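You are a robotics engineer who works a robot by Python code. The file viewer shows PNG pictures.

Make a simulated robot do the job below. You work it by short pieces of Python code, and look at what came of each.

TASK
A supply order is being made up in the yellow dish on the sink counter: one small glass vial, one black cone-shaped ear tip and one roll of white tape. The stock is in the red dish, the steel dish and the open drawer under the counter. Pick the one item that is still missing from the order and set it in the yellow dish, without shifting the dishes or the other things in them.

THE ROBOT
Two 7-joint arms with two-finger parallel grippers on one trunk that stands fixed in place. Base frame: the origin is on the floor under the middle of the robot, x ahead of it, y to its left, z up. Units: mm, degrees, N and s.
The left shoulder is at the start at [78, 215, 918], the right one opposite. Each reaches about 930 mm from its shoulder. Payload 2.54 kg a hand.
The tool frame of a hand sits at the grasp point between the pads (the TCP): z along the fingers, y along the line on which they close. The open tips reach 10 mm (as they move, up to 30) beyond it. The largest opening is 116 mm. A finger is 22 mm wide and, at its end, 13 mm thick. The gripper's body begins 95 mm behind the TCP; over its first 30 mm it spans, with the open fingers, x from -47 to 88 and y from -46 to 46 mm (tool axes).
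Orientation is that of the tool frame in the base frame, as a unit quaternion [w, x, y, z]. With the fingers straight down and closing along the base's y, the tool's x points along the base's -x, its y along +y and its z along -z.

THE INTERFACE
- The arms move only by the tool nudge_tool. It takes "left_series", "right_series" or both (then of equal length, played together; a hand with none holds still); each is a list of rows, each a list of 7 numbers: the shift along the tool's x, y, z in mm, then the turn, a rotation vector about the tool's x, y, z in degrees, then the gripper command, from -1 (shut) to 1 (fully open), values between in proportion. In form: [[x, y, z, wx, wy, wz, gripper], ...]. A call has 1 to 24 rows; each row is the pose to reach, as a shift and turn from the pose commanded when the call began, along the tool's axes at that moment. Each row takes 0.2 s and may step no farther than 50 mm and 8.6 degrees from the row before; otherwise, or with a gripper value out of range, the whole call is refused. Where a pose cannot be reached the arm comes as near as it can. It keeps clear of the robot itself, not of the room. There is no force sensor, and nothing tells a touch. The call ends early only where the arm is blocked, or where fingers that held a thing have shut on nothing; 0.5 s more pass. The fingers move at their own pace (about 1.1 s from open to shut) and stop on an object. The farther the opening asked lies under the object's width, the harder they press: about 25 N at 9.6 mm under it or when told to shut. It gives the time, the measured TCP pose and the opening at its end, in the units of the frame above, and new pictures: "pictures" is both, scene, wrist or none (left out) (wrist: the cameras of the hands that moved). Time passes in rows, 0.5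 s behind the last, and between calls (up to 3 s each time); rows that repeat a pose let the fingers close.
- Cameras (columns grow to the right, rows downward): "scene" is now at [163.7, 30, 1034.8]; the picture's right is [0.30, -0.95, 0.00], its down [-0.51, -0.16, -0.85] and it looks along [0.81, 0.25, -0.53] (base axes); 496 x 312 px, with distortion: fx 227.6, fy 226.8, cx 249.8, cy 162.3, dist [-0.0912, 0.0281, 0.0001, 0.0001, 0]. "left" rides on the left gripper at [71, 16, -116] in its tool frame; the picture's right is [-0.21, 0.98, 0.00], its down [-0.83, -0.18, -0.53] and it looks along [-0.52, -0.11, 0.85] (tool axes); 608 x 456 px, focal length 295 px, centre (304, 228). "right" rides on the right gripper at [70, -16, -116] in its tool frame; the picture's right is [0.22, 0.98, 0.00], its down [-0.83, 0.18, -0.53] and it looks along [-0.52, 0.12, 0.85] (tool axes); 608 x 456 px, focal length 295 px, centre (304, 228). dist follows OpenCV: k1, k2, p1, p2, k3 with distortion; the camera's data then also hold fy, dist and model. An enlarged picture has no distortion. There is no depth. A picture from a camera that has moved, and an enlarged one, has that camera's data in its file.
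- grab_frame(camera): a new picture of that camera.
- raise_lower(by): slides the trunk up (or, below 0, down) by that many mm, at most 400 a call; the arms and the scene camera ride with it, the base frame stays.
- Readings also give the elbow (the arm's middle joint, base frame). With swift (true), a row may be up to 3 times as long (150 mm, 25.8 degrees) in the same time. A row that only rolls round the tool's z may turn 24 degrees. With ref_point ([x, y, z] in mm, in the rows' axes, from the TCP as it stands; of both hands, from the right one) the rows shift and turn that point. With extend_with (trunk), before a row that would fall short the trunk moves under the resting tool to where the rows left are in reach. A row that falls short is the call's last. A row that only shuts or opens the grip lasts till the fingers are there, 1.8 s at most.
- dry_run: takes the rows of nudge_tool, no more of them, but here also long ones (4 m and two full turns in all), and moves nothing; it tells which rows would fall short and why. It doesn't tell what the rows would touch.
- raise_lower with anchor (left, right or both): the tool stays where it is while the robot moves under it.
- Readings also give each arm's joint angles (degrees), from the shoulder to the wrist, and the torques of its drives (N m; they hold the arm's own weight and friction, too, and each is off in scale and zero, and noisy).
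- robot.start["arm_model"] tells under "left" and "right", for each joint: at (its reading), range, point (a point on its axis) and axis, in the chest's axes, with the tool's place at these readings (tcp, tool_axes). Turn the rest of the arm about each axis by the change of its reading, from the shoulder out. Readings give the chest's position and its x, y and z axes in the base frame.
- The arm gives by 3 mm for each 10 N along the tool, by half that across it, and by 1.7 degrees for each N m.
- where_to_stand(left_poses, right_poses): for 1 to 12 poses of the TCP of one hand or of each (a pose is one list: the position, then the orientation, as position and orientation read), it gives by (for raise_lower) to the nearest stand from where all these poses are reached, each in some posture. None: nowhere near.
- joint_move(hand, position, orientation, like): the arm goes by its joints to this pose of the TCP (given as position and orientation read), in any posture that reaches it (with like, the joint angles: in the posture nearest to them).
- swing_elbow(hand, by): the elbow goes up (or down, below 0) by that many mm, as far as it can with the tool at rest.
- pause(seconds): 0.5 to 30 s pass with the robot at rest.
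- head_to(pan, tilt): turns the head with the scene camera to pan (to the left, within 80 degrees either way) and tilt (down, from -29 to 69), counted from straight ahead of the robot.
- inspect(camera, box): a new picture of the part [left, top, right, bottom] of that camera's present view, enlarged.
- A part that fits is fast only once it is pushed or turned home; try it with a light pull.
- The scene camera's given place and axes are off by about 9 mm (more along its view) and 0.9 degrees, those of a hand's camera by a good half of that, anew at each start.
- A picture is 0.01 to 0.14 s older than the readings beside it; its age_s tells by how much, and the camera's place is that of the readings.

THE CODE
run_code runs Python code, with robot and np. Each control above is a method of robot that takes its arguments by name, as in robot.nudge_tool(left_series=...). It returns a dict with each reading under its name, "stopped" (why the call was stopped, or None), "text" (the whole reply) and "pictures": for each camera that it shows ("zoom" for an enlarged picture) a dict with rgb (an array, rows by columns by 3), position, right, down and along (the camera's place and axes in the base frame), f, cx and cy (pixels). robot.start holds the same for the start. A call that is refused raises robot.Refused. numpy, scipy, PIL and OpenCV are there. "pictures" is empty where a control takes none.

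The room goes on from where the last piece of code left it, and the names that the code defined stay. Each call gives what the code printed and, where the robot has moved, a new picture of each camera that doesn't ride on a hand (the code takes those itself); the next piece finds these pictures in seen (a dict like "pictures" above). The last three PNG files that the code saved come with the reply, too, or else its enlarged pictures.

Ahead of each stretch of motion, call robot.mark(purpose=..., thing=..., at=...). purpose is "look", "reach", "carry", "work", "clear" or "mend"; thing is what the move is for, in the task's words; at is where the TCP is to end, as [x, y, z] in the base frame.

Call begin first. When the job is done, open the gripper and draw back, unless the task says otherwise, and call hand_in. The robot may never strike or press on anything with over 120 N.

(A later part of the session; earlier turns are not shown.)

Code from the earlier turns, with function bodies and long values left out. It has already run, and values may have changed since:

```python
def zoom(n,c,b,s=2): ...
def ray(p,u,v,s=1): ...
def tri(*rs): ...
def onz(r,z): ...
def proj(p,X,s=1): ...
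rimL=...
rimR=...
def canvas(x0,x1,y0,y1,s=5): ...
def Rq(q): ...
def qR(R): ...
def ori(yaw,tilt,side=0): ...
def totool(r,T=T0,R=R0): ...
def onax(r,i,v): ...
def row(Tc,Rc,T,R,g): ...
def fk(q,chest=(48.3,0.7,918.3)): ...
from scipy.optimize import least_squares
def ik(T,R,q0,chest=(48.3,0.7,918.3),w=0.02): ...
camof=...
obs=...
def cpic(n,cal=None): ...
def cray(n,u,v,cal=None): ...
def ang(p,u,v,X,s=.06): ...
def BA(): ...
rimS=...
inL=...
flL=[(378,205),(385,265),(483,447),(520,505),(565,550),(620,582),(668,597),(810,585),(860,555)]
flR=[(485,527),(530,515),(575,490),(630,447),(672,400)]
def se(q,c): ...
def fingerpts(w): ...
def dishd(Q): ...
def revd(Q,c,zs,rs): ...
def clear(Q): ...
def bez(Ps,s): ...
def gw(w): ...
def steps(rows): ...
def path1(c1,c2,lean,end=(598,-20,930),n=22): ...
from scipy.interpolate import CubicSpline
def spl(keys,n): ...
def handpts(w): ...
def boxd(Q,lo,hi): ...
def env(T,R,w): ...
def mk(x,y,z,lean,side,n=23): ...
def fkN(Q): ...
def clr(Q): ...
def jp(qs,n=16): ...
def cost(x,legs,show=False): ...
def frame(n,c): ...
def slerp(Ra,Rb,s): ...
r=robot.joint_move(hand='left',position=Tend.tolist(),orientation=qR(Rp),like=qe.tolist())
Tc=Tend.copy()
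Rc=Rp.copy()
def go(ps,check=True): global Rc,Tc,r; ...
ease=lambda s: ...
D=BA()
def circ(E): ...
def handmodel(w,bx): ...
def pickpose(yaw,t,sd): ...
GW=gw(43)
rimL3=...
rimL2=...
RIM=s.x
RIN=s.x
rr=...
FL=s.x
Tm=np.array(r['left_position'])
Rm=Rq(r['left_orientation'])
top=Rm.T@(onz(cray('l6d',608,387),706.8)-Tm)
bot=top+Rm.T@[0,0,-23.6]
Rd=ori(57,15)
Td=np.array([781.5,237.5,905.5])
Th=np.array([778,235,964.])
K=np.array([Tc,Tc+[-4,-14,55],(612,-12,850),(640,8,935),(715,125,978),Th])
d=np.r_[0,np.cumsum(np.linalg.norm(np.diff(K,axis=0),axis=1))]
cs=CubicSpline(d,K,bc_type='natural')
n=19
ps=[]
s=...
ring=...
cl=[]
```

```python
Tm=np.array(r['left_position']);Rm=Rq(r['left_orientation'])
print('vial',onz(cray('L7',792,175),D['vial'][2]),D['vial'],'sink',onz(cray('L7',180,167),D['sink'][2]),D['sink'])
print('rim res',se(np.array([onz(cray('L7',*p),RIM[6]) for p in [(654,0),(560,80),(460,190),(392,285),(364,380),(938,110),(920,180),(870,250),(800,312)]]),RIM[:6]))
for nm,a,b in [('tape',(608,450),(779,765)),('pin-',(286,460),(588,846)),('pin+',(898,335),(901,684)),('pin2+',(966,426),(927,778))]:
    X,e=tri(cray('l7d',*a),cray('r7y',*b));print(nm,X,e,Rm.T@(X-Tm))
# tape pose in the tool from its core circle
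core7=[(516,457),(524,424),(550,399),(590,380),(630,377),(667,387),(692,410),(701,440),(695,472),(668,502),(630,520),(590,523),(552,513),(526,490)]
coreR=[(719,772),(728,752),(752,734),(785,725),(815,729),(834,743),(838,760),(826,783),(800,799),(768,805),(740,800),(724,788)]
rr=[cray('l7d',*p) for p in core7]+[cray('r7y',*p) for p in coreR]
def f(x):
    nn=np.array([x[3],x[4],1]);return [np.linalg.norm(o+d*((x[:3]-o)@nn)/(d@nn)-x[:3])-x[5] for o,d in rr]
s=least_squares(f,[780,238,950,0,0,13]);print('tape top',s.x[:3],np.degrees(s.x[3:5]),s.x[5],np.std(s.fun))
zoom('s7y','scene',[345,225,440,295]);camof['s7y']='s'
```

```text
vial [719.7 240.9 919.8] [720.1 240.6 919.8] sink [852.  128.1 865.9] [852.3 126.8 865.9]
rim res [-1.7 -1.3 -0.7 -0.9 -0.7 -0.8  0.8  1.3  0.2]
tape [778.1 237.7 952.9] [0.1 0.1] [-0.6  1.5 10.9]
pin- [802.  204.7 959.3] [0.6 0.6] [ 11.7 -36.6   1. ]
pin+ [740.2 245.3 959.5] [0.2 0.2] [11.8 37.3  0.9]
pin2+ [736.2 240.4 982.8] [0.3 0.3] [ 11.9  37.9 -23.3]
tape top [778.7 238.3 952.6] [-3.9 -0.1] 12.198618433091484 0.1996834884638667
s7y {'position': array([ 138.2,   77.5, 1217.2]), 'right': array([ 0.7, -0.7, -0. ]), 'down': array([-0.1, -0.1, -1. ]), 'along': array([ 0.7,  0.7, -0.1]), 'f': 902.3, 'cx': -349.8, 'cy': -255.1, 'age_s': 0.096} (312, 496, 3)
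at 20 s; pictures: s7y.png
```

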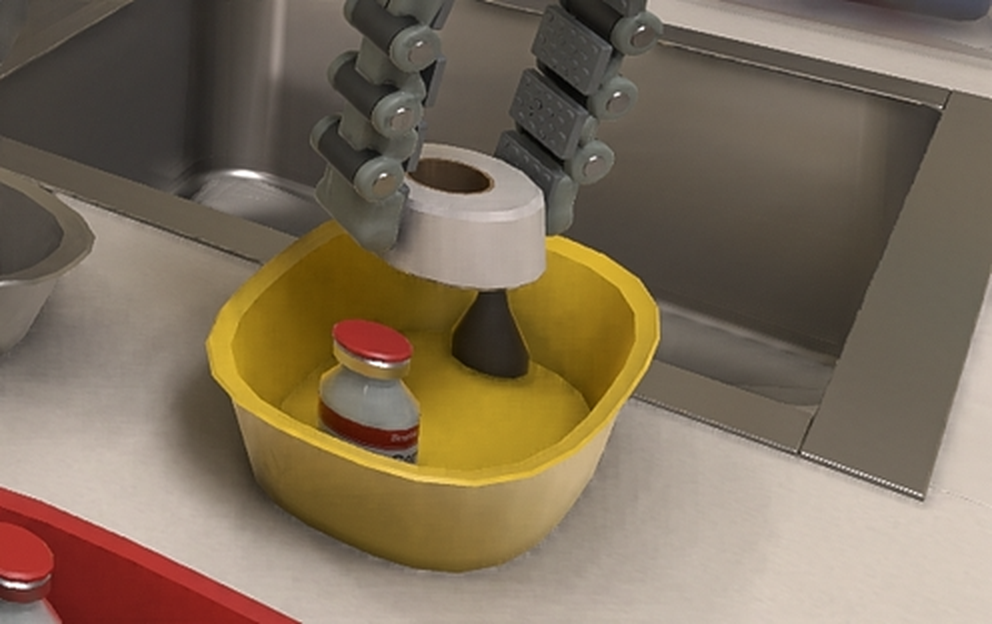

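```python
obs['vial']+=[('L7',792,175),('s7y',372,339),('r7y',853,445)]
obs['sink']+=[('L7',180,167),('s7y',924,496)]
obs['ht']=[('l7d',608,451),('r7y',779,765),('s7y',450,174)]
obs['hp-']=[('l7d',286,460),('r7y',588,846),('s7y',591,167)]
obs['hp+']=[('l7d',898,335),('r7y',901,684),('s7y',385,185)]
D=BA()
rr=[cray('ly',*p) for p in rimL]+[cray('ry',*p) for p in rimR]+[cray('s2y',*p) for p in rimS]+[cray('l3y',*p) for p in rimL3]+[cray('l2a',*p) for p in rimL2]+[cray('L7',*p) for p in [(654,0),(560,80),(460,190),(392,285),(364,380),(938,110),(920,180),(870,250),(800,312)]]*3
s=least_squares(lambda x:se(np.array([onz(r,x[6]) for r in rr]),x[:6]),RIM);RIM=s.x;print('rim',RIM,s.fun.std())
rr=[cray('ly',*p) for p in flL]+[cray('ry',*p) for p in flR]+[cray('l3y',*p) for p in [(710,524),(790,492),(860,448),(930,390),(1015,315)]]+[cray('r2y',*p) for p in [(480,595),(650,610),(710,575),(770,515)]]+[cray('l7d',*p) for p in [(268,265),(276,205),(283,315),(742,245),(810,190),(875,120)]]+[cray('s7y',*p) for p in [(560,378),(585,405),(290,395)]]
s=least_squares(lambda x:se(np.array([onz(r,x[2]) for r in rr]),np.r_[RIM[:3],x[:2],RIM[5]]),[72,37,863]);FL=s.x;print('floor',FL,s.fun.std())
for p in [(470,221),(510,222),(470,287),(510,289),(420,277)]:
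    o,d=cray('s7y',*p);zs=np.arange(915,960,.1);Q=np.array([onz((o,d),z) for z in zs]);k=np.where(np.linalg.norm(Q[:,:2]-D['ht'][:2]-np.outer(D['ht'][2]-zs,[.06,0]),axis=1)<25.7)[0];print(p,Q[k[-1]] if len(k) else None)
for x,y in [(780,237.5),(781.5,237.5),(781.5,238.5),(783,238.5)]:
    print(x,y,[clear(np.array([x,y,903+h])+(fingerpts(57)+[0,0,26.5])@Rd.T) for h in (0,12,24)])
```

```text
s [-2.94, -1.86, 0.35, -0.15, 0.57, -0.05]
l [-2.25, 5.83, -0.9, -0.36, 0.13, 0.23]
r [4.29, -3.6, -3.63, -0.13, 0.76, 0.49]
cost 22.099567935774665 321 2.5324782526536773 pins [ 12.8  70.7 -18.6  12.8  71.2 -42.6  13.   72.  -66.4  11.1  58.6   8.3]
vial [719.7 240.7 919.6] [0.6 0.5 1. ]
tip [836.2 237.3 901.5] [0.9 0.6 1.1]
tape [631.8  -3.  706.6] [1.1 0.6 1.7]
cc [414.7  69.2 863.7] [1.1 0.9 1.9]
ccb [414.6  69.1 827.5] [1.1 0.7 1.6]
dn [ 462.6 -229.2  804.9] [2.5 1.8 3.2]
df [ 684.9 -228.6  803.6] [5.6 2.3 4.2]
dff [ 681.  -222.7  683.8] [2.2 1.3 3. ]
sink [852.2 127.3 865.6] [0.9 0.7 1.2]
rv1 [549.6 210.1 919.5] [0.8 0.5 0.9]
rv2 [549.7 270.2 919.6] [0.7 0.5 0.9]
o2 [560.2  30.9 718.8] [0.9 0.9 2.3]
o1 [559.4 -80.3 717.5] [1.7 0.7 2.7]
b1 [571.1 -29.1 715.5] [1.  0.6 2.6]
ht [778.2 237.8 952.6] [1.  1.  1.5]
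hp- [802.2 205.3 958.4] [1.6 0.9 1.8]
hp+ [740.2 245.5 959. ] [0.7 0.9 1.3]
rim [778.2 239.2  -1.5  97.9  51.    2.8 902.7] 0.9465051838728136
floor [ 70.7  37.4 868. ] 0.7338214709506492
(470, 221) [755.5 226.1 949.3]
(510, 222) [762.9 217.5 949.7]
(470, 287) [757.3 225.5 927.9]
(510, 289) [764.8 216.9 928. ]
(420, 277) [754.2 238.1 927.2]
780 237.5 [array([5.8, 3.5, 8. ]), array([ 8.9,  7.2, 12.3]), array([11.7,  9.6, 15. ])]
781.5 237.5 [array([5.7, 4.5, 6.6]), array([ 9. ,  8.3, 10.9]), array([11.7, 10.6, 13.8])]
781.5 238.5 [array([5. , 5.1, 6.2]), array([ 8. ,  9. , 10.5]), array([10.8, 11.3, 13.4])]
783 238.5 [array([5.1, 6.2, 4.8]), array([ 8. , 10.1,  9.2]), array([10.8, 12.4, 12.2])]
at 20 s; pictures: none, as the robot has not moved
```

```python
Td=np.array([782,238.6,904.0])
robot.mark(purpose='carry',thing='roll of white tape',at=Td.tolist())
go([(Tc+(Td-Tc)*np.array([min(1,1.6*s),min(1,1.6*s),s]),Rd,GW) for s in (.12,.32,.54,.73,.87,.96,1)])
zoom('l8d','left',[130,80,510,365]);zoom('r8y','right',[335,290,445,372]);zoom('s8y','scene',[345,225,440,295]);camof.update(l8d='l',r8y='r',s8y='s')
```

```text
steps (np.float64(13.3), np.float64(0.0))
clock: 21.5
left_position: [781.9, 238.4, 904.7]
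left_orientation: [0.114, -0.47, 0.873, 0.063]
left_width: 48.6
left_joint angles: [100.1, 11.9, -102.6, 29.7, 89.6, -89.3, 73.5]
left_joint torques: [20.35, -0.05, 3.67, -2.03, -0.18, 0.17, -0.04]
left_elbow: [418.5, 268.8, 1104.8]
right_position: [315.1, -106.9, 1229.1]
right_orientation: [0.001, 0.001, 1.0, 0.002]
right_width: 116.0
right_joint angles: [147.9, 34.6, -87.0, 96.6, -34.0, 115.0, -103.1]
right_joint torques: [9.65, -2.23, 5.05, -5.35, 0.24, -0.15, 0.06]
right_elbow: [234.1, -399.2, 1304.0]
left joints allow a turn about the tool's z of: [240.0, -90.0]
trunk travel left (down, up): [-287.0, 2.0]
chest position: [48.0, 0.5, 1050.4]
chest axes: [[1.0, 0.0, 0.0003], [0.0, 1.0, 0.0001], [-0.0003, -0.0001, 1.0]]
head pan, tilt: [47.9, 4.9]
err [-0.1 -0.2  0.7] [ 0.1  0.2 -0.4]
l8d {'position': array([717.4, 164.3, 999.2]), 'right': array([-0.7,  0.7,  0.1]), 'down': array([0.5, 0.5, 0.7]), 'along': array([ 0.5,  0.5, -0.7]), 'f': 471.7, 'cx': 278.4, 'cy': 236.8, 'age_s': 0.085} (456, 608, 3)
r8y {'position': array([ 245.7, -121.5, 1345.7]), 'right': array([-0.2,  1. ,  0. ]), 'down': array([0.8, 0.2, 0.5]), 'along': array([ 0.5,  0.1, -0.8]), 'f': 1629.6, 'cx': -171.3, 'cy': -341.3, 'age_s': 0.09} (456, 608, 3)
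s8y {'position': array([ 137.9,   77.4, 1216.4]), 'right': array([ 0.7, -0.7,  0. ]), 'down': array([-0.1, -0.1, -1. ]), 'along': array([ 0.7,  0.7, -0.1]), 'f': 902.3, 'cx': -349.8, 'cy': -255.1, 'age_s': 0.075} (312, 496, 3)
at 22 s; pictures: scene, l8d.png, r8y.png, s8y.png
```

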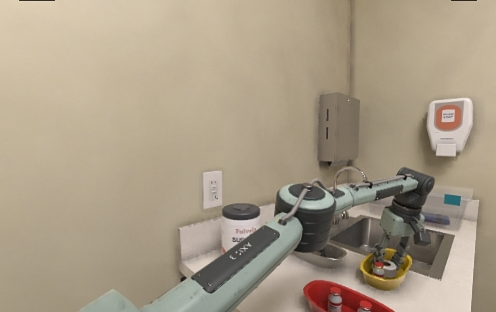

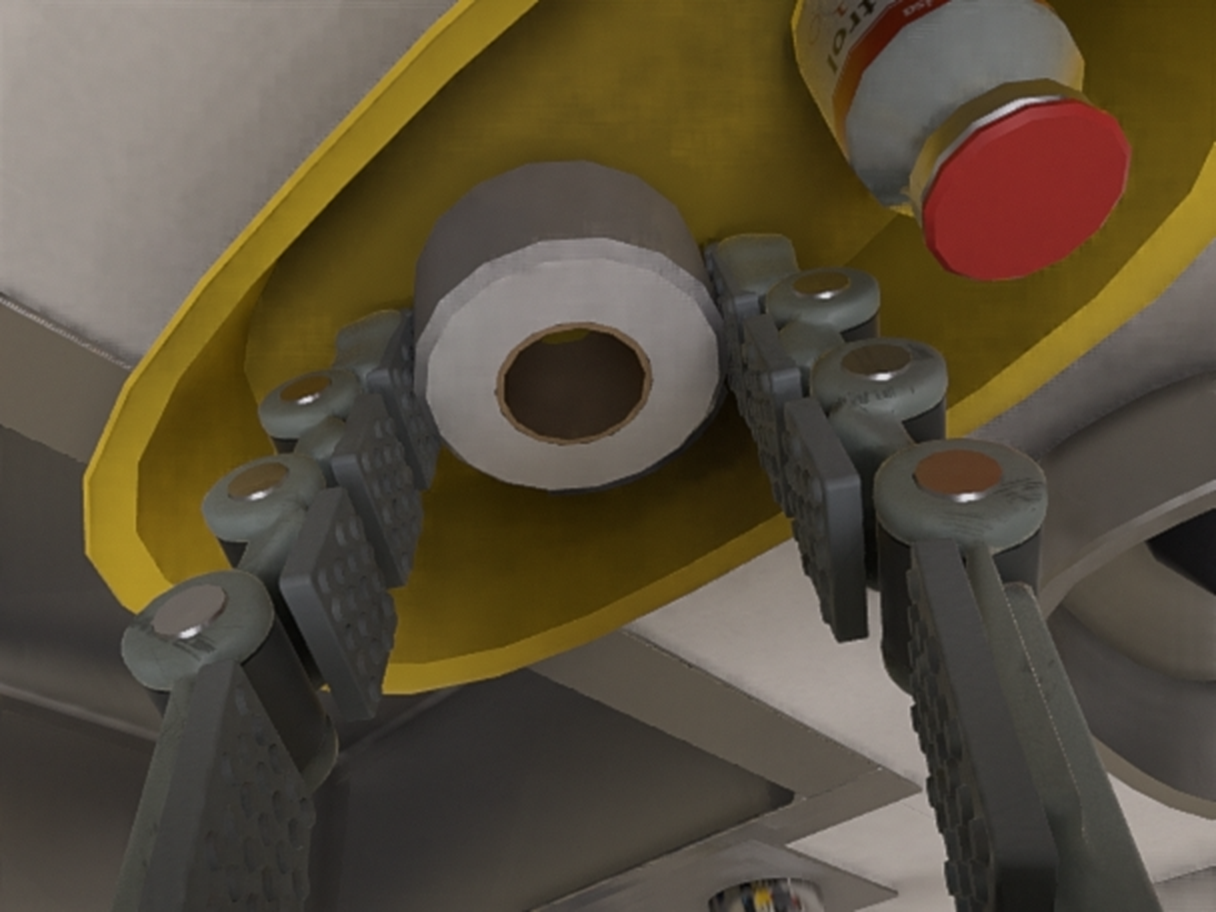

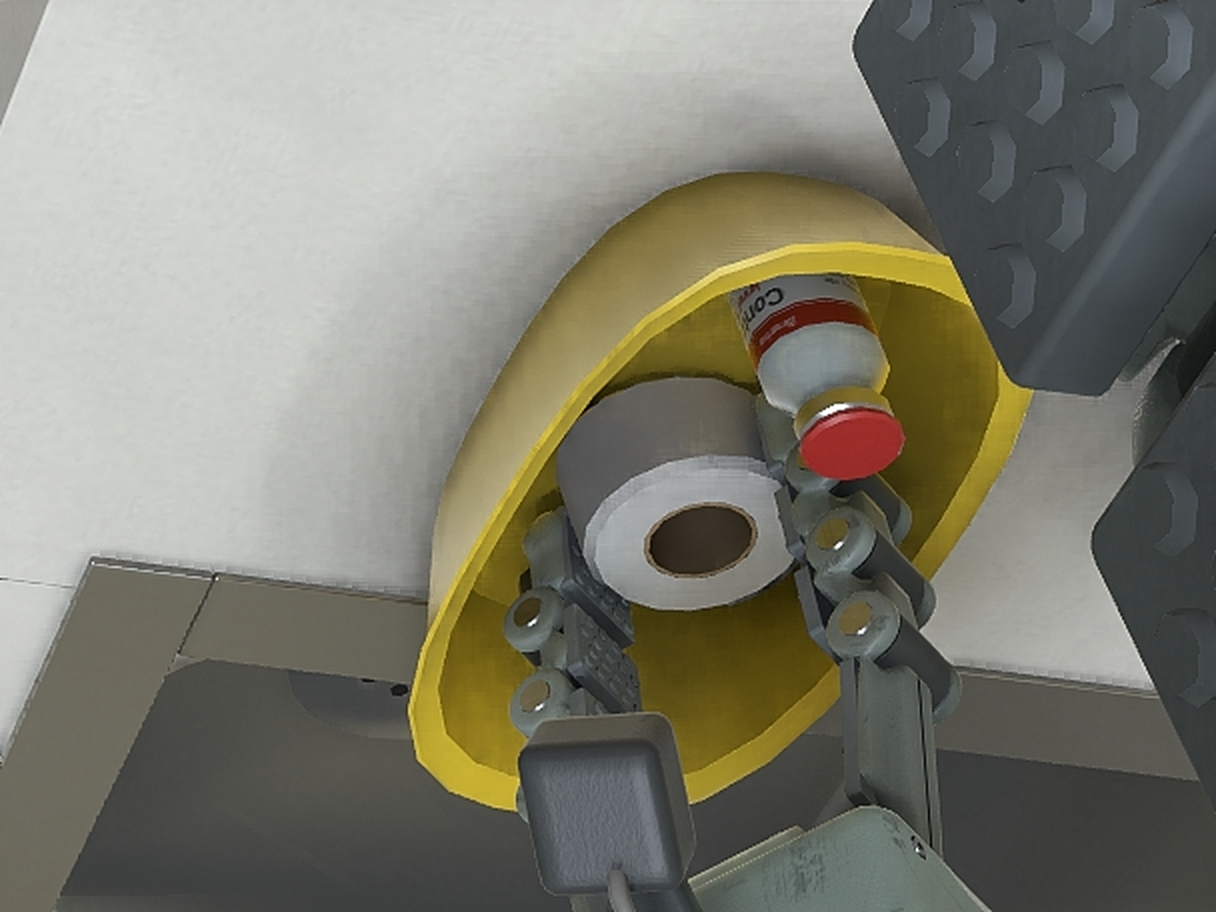

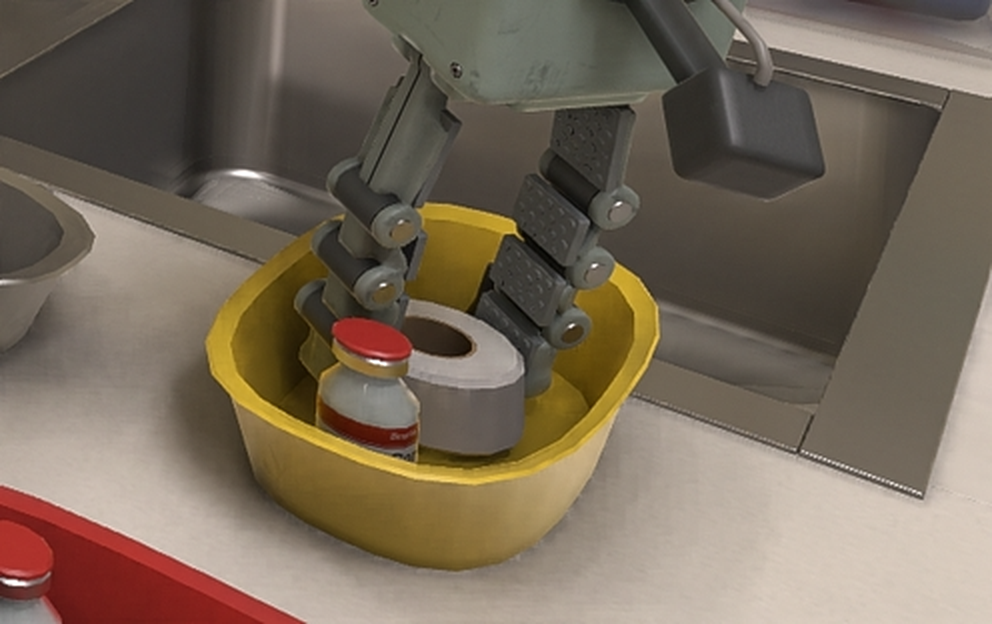

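```python
Te=np.array([745,218,1040.])
robot.mark(purpose='clear',thing='roll of white tape',at=Te.tolist())
Tl=Td-[0,0,1.5]
go([(Tl,Rd,GW),(Tl,Rd,gw(57))])
zoom('l9d','left',[130,80,510,365])
assert r['left_width']>54.5 and r['stopped'] is None
go([(Tl+np.array(d),Rd,gw(57)) for d in [(0,0,5),(0,0,16),(0,0,33),(-2,-1,55),(-8,-4,80),(-18,-10,105),(-29,-16,125),Te-Tl]])
zoom('r9y','right',[335,290,445,372]);zoom('s9y','scene',[280,215,440,312]);frame('L9','left');camof.update(r9y='r',s9y='s')
```

```text
steps (np.float64(1.5), np.float64(0.0))
clock: 22.5
left_position: [780.6, 238.6, 901.3]
left_orientation: [0.114, -0.475, 0.87, 0.063]
left_width: 57.2
left_joint angles: [99.9, 12.1, -102.6, 30.2, 89.4, -89.2, 74.3]
left_joint torques: [22.62, 0.95, 4.31, -1.57, -0.42, 0.45, -0.02]
left_elbow: [421.2, 268.0, 1106.0]
right_position: [315.2, -106.9, 1229.2]
right_orientation: [0.001, 0.001, 1.0, 0.002]
right_width: 116.0
right_joint angles: [147.9, 34.6, -87.0, 96.6, -34.0, 115.0, -103.1]
right_joint torques: [9.8, -2.66, 5.0, -5.36, 0.22, -0.17, 0.07]
right_elbow: [236.8, -398.3, 1303.3]
left joints allow a turn about the tool's z of: [240.0, -90.0]
trunk travel left (down, up): [-287.0, 2.0]
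chest position: [48.0, 0.6, 1050.3]
chest axes: [[1.0, 0.0, 0.0002], [0.0, 1.0, 0.0], [-0.0002, 0.0, 1.0]]
head pan, tilt: [47.9, 4.9]
err [-1.4  0.  -1.2] [0.  0.1 0.3]
l9d {'position': array([715.7, 162.8, 995.1]), 'right': array([-0.7,  0.7,  0.1]), 'down': array([0.5, 0.5, 0.7]), 'along': array([ 0.5,  0.5, -0.7]), 'f': 471.7, 'cx': 278.4, 'cy': 236.8, 'age_s': 0.099} (456, 608, 3)
steps (np.float64(27.6), np.float64(0.0))
clock: 24.5
left_position: [746.7, 219.6, 1038.8]
left_orientation: [0.115, -0.475, 0.87, 0.063]
left_width: 57.2
left_joint angles: [111.7, 11.9, -100.5, 33.1, 91.6, -101.2, 75.2]
left_joint torques: [20.64, -0.13, 4.67, -2.05, -0.31, 0.31, -0.09]
left_elbow: [401.4, 268.4, 1175.6]
right_position: [315.4, -106.7, 1229.1]
right_orientation: [0.0, 0.001, 1.0, 0.002]
right_width: 116.0
right_joint angles: [147.9, 34.6, -87.0, 96.6, -34.0, 115.0, -103.1]
right_joint torques: [10.19, -2.56, 5.05, -5.46, 0.23, -0.14, 0.07]
right_elbow: [236.8, -398.3, 1303.3]
left joints allow a turn about the tool's z of: [240.0, -90.0]
trunk travel left (down, up): [-287.0, 2.0]
chest position: [48.2, 0.7, 1050.2]
chest axes: [[1.0, 0.0, 0.0], [0.0, 1.0, -0.0002], [0.0, 0.0002, 1.0]]
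head pan, tilt: [47.9, 4.9]
err [ 1.7  1.6 -1.2] [ 0.1 -0.   0.3]
r9y {'position': array([ 246.1, -121.3, 1345.8]), 'right': array([-0.2,  1. ,  0. ]), 'down': array([0.8, 0.2, 0.5]), 'along': array([ 0.5,  0.1, -0.8]), 'f': 1629.6, 'cx': -171.3, 'cy': -341.3, 'age_s': 0.098} (456, 608, 3)
s9y {'position': array([ 138.1,   77.7, 1216.2]), 'right': array([ 0.7, -0.7,  0. ]), 'down': array([-0.1, -0.1, -1. ]), 'along': array([ 0.7,  0.7, -0.1]), 'f': 647.6, 'cx': -86.7, 'cy': -150.0, 'age_s': 0.082} (312, 496, 3)
at 24 s; pictures: scene, r9y.png, s9y.png, L9.png
```

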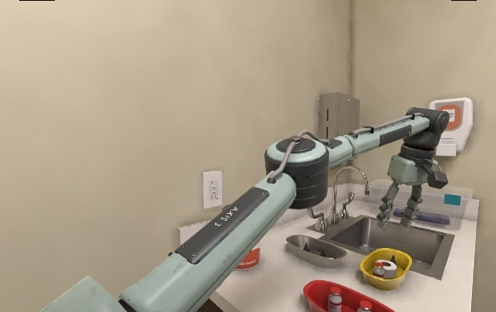

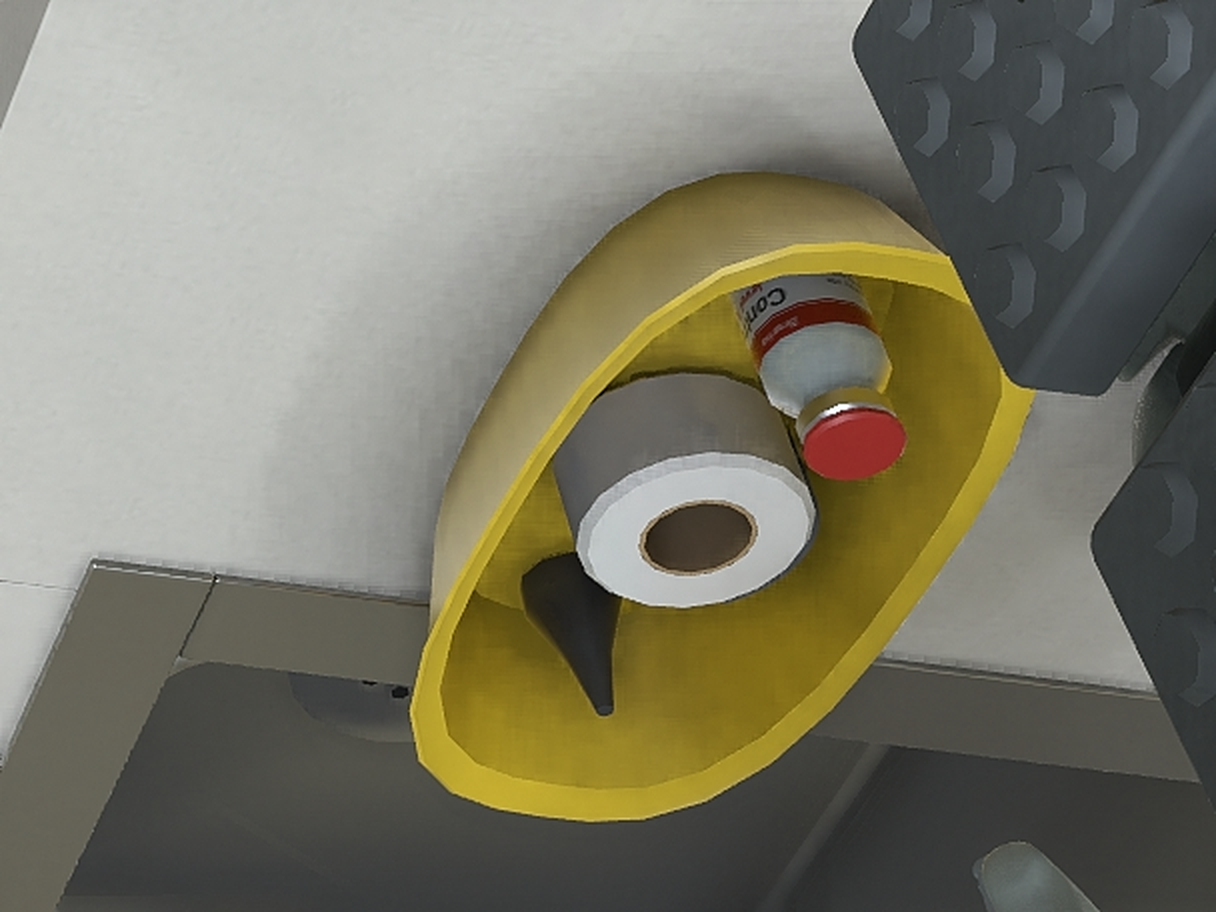

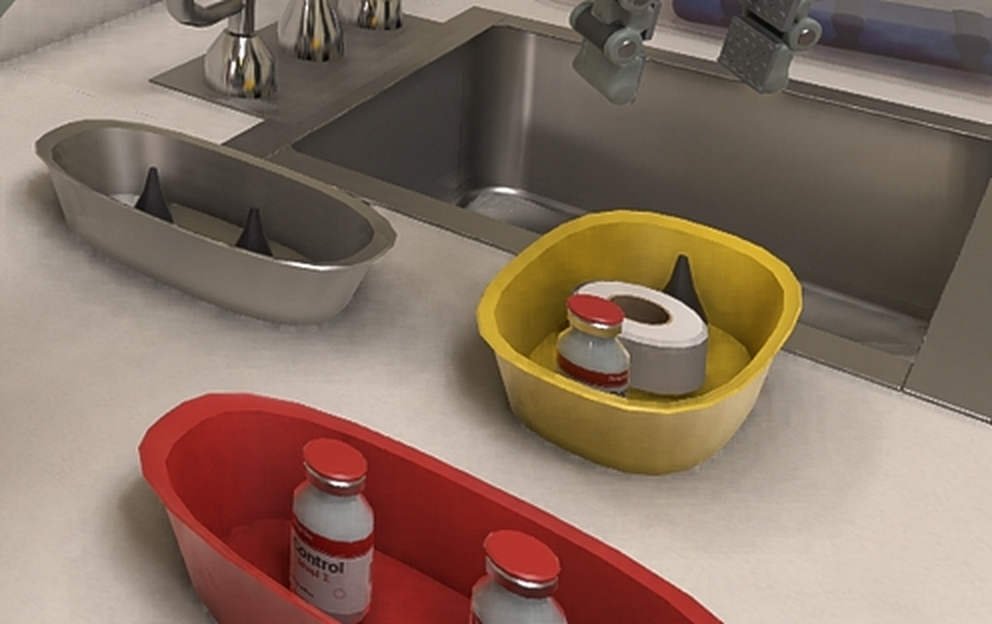

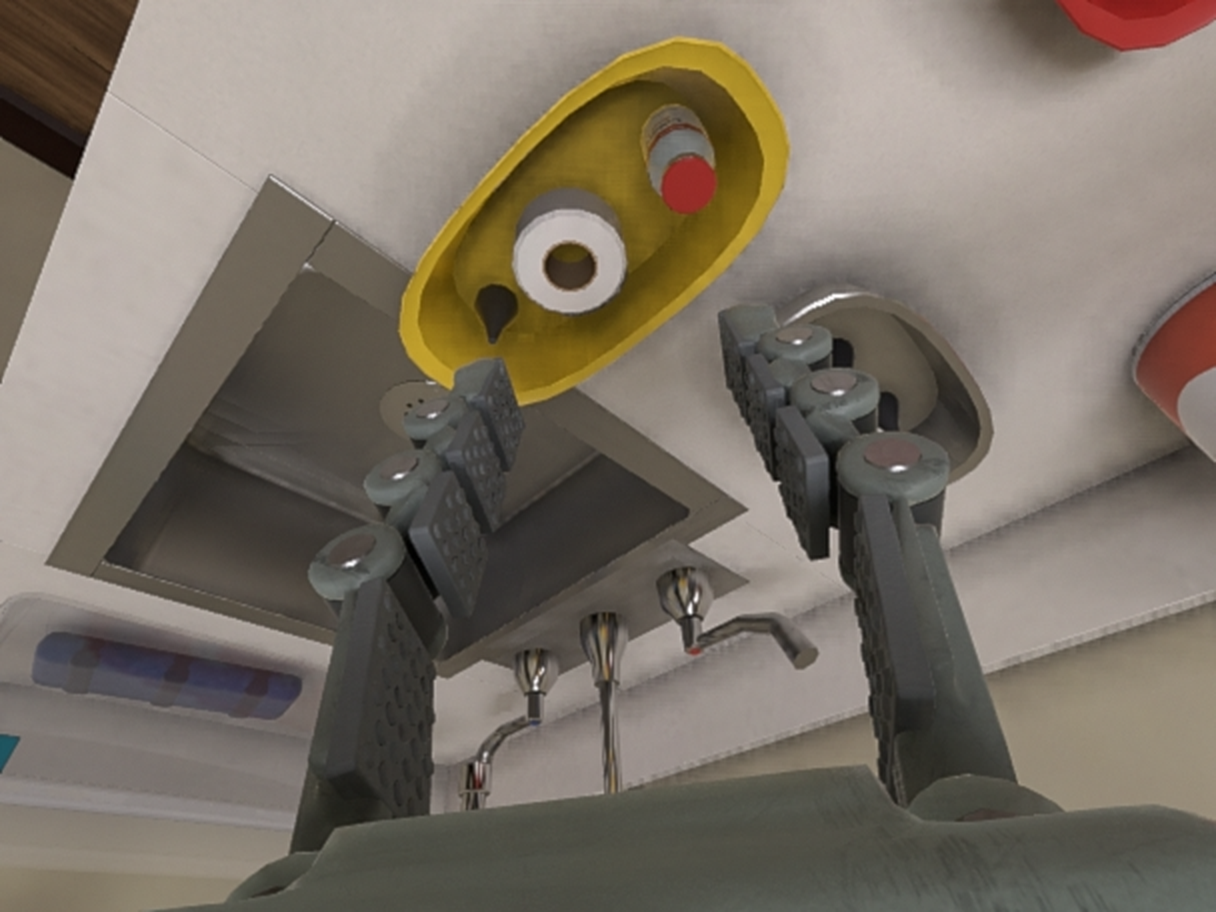

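Request:
hand_in()

```text
Handed in.
```

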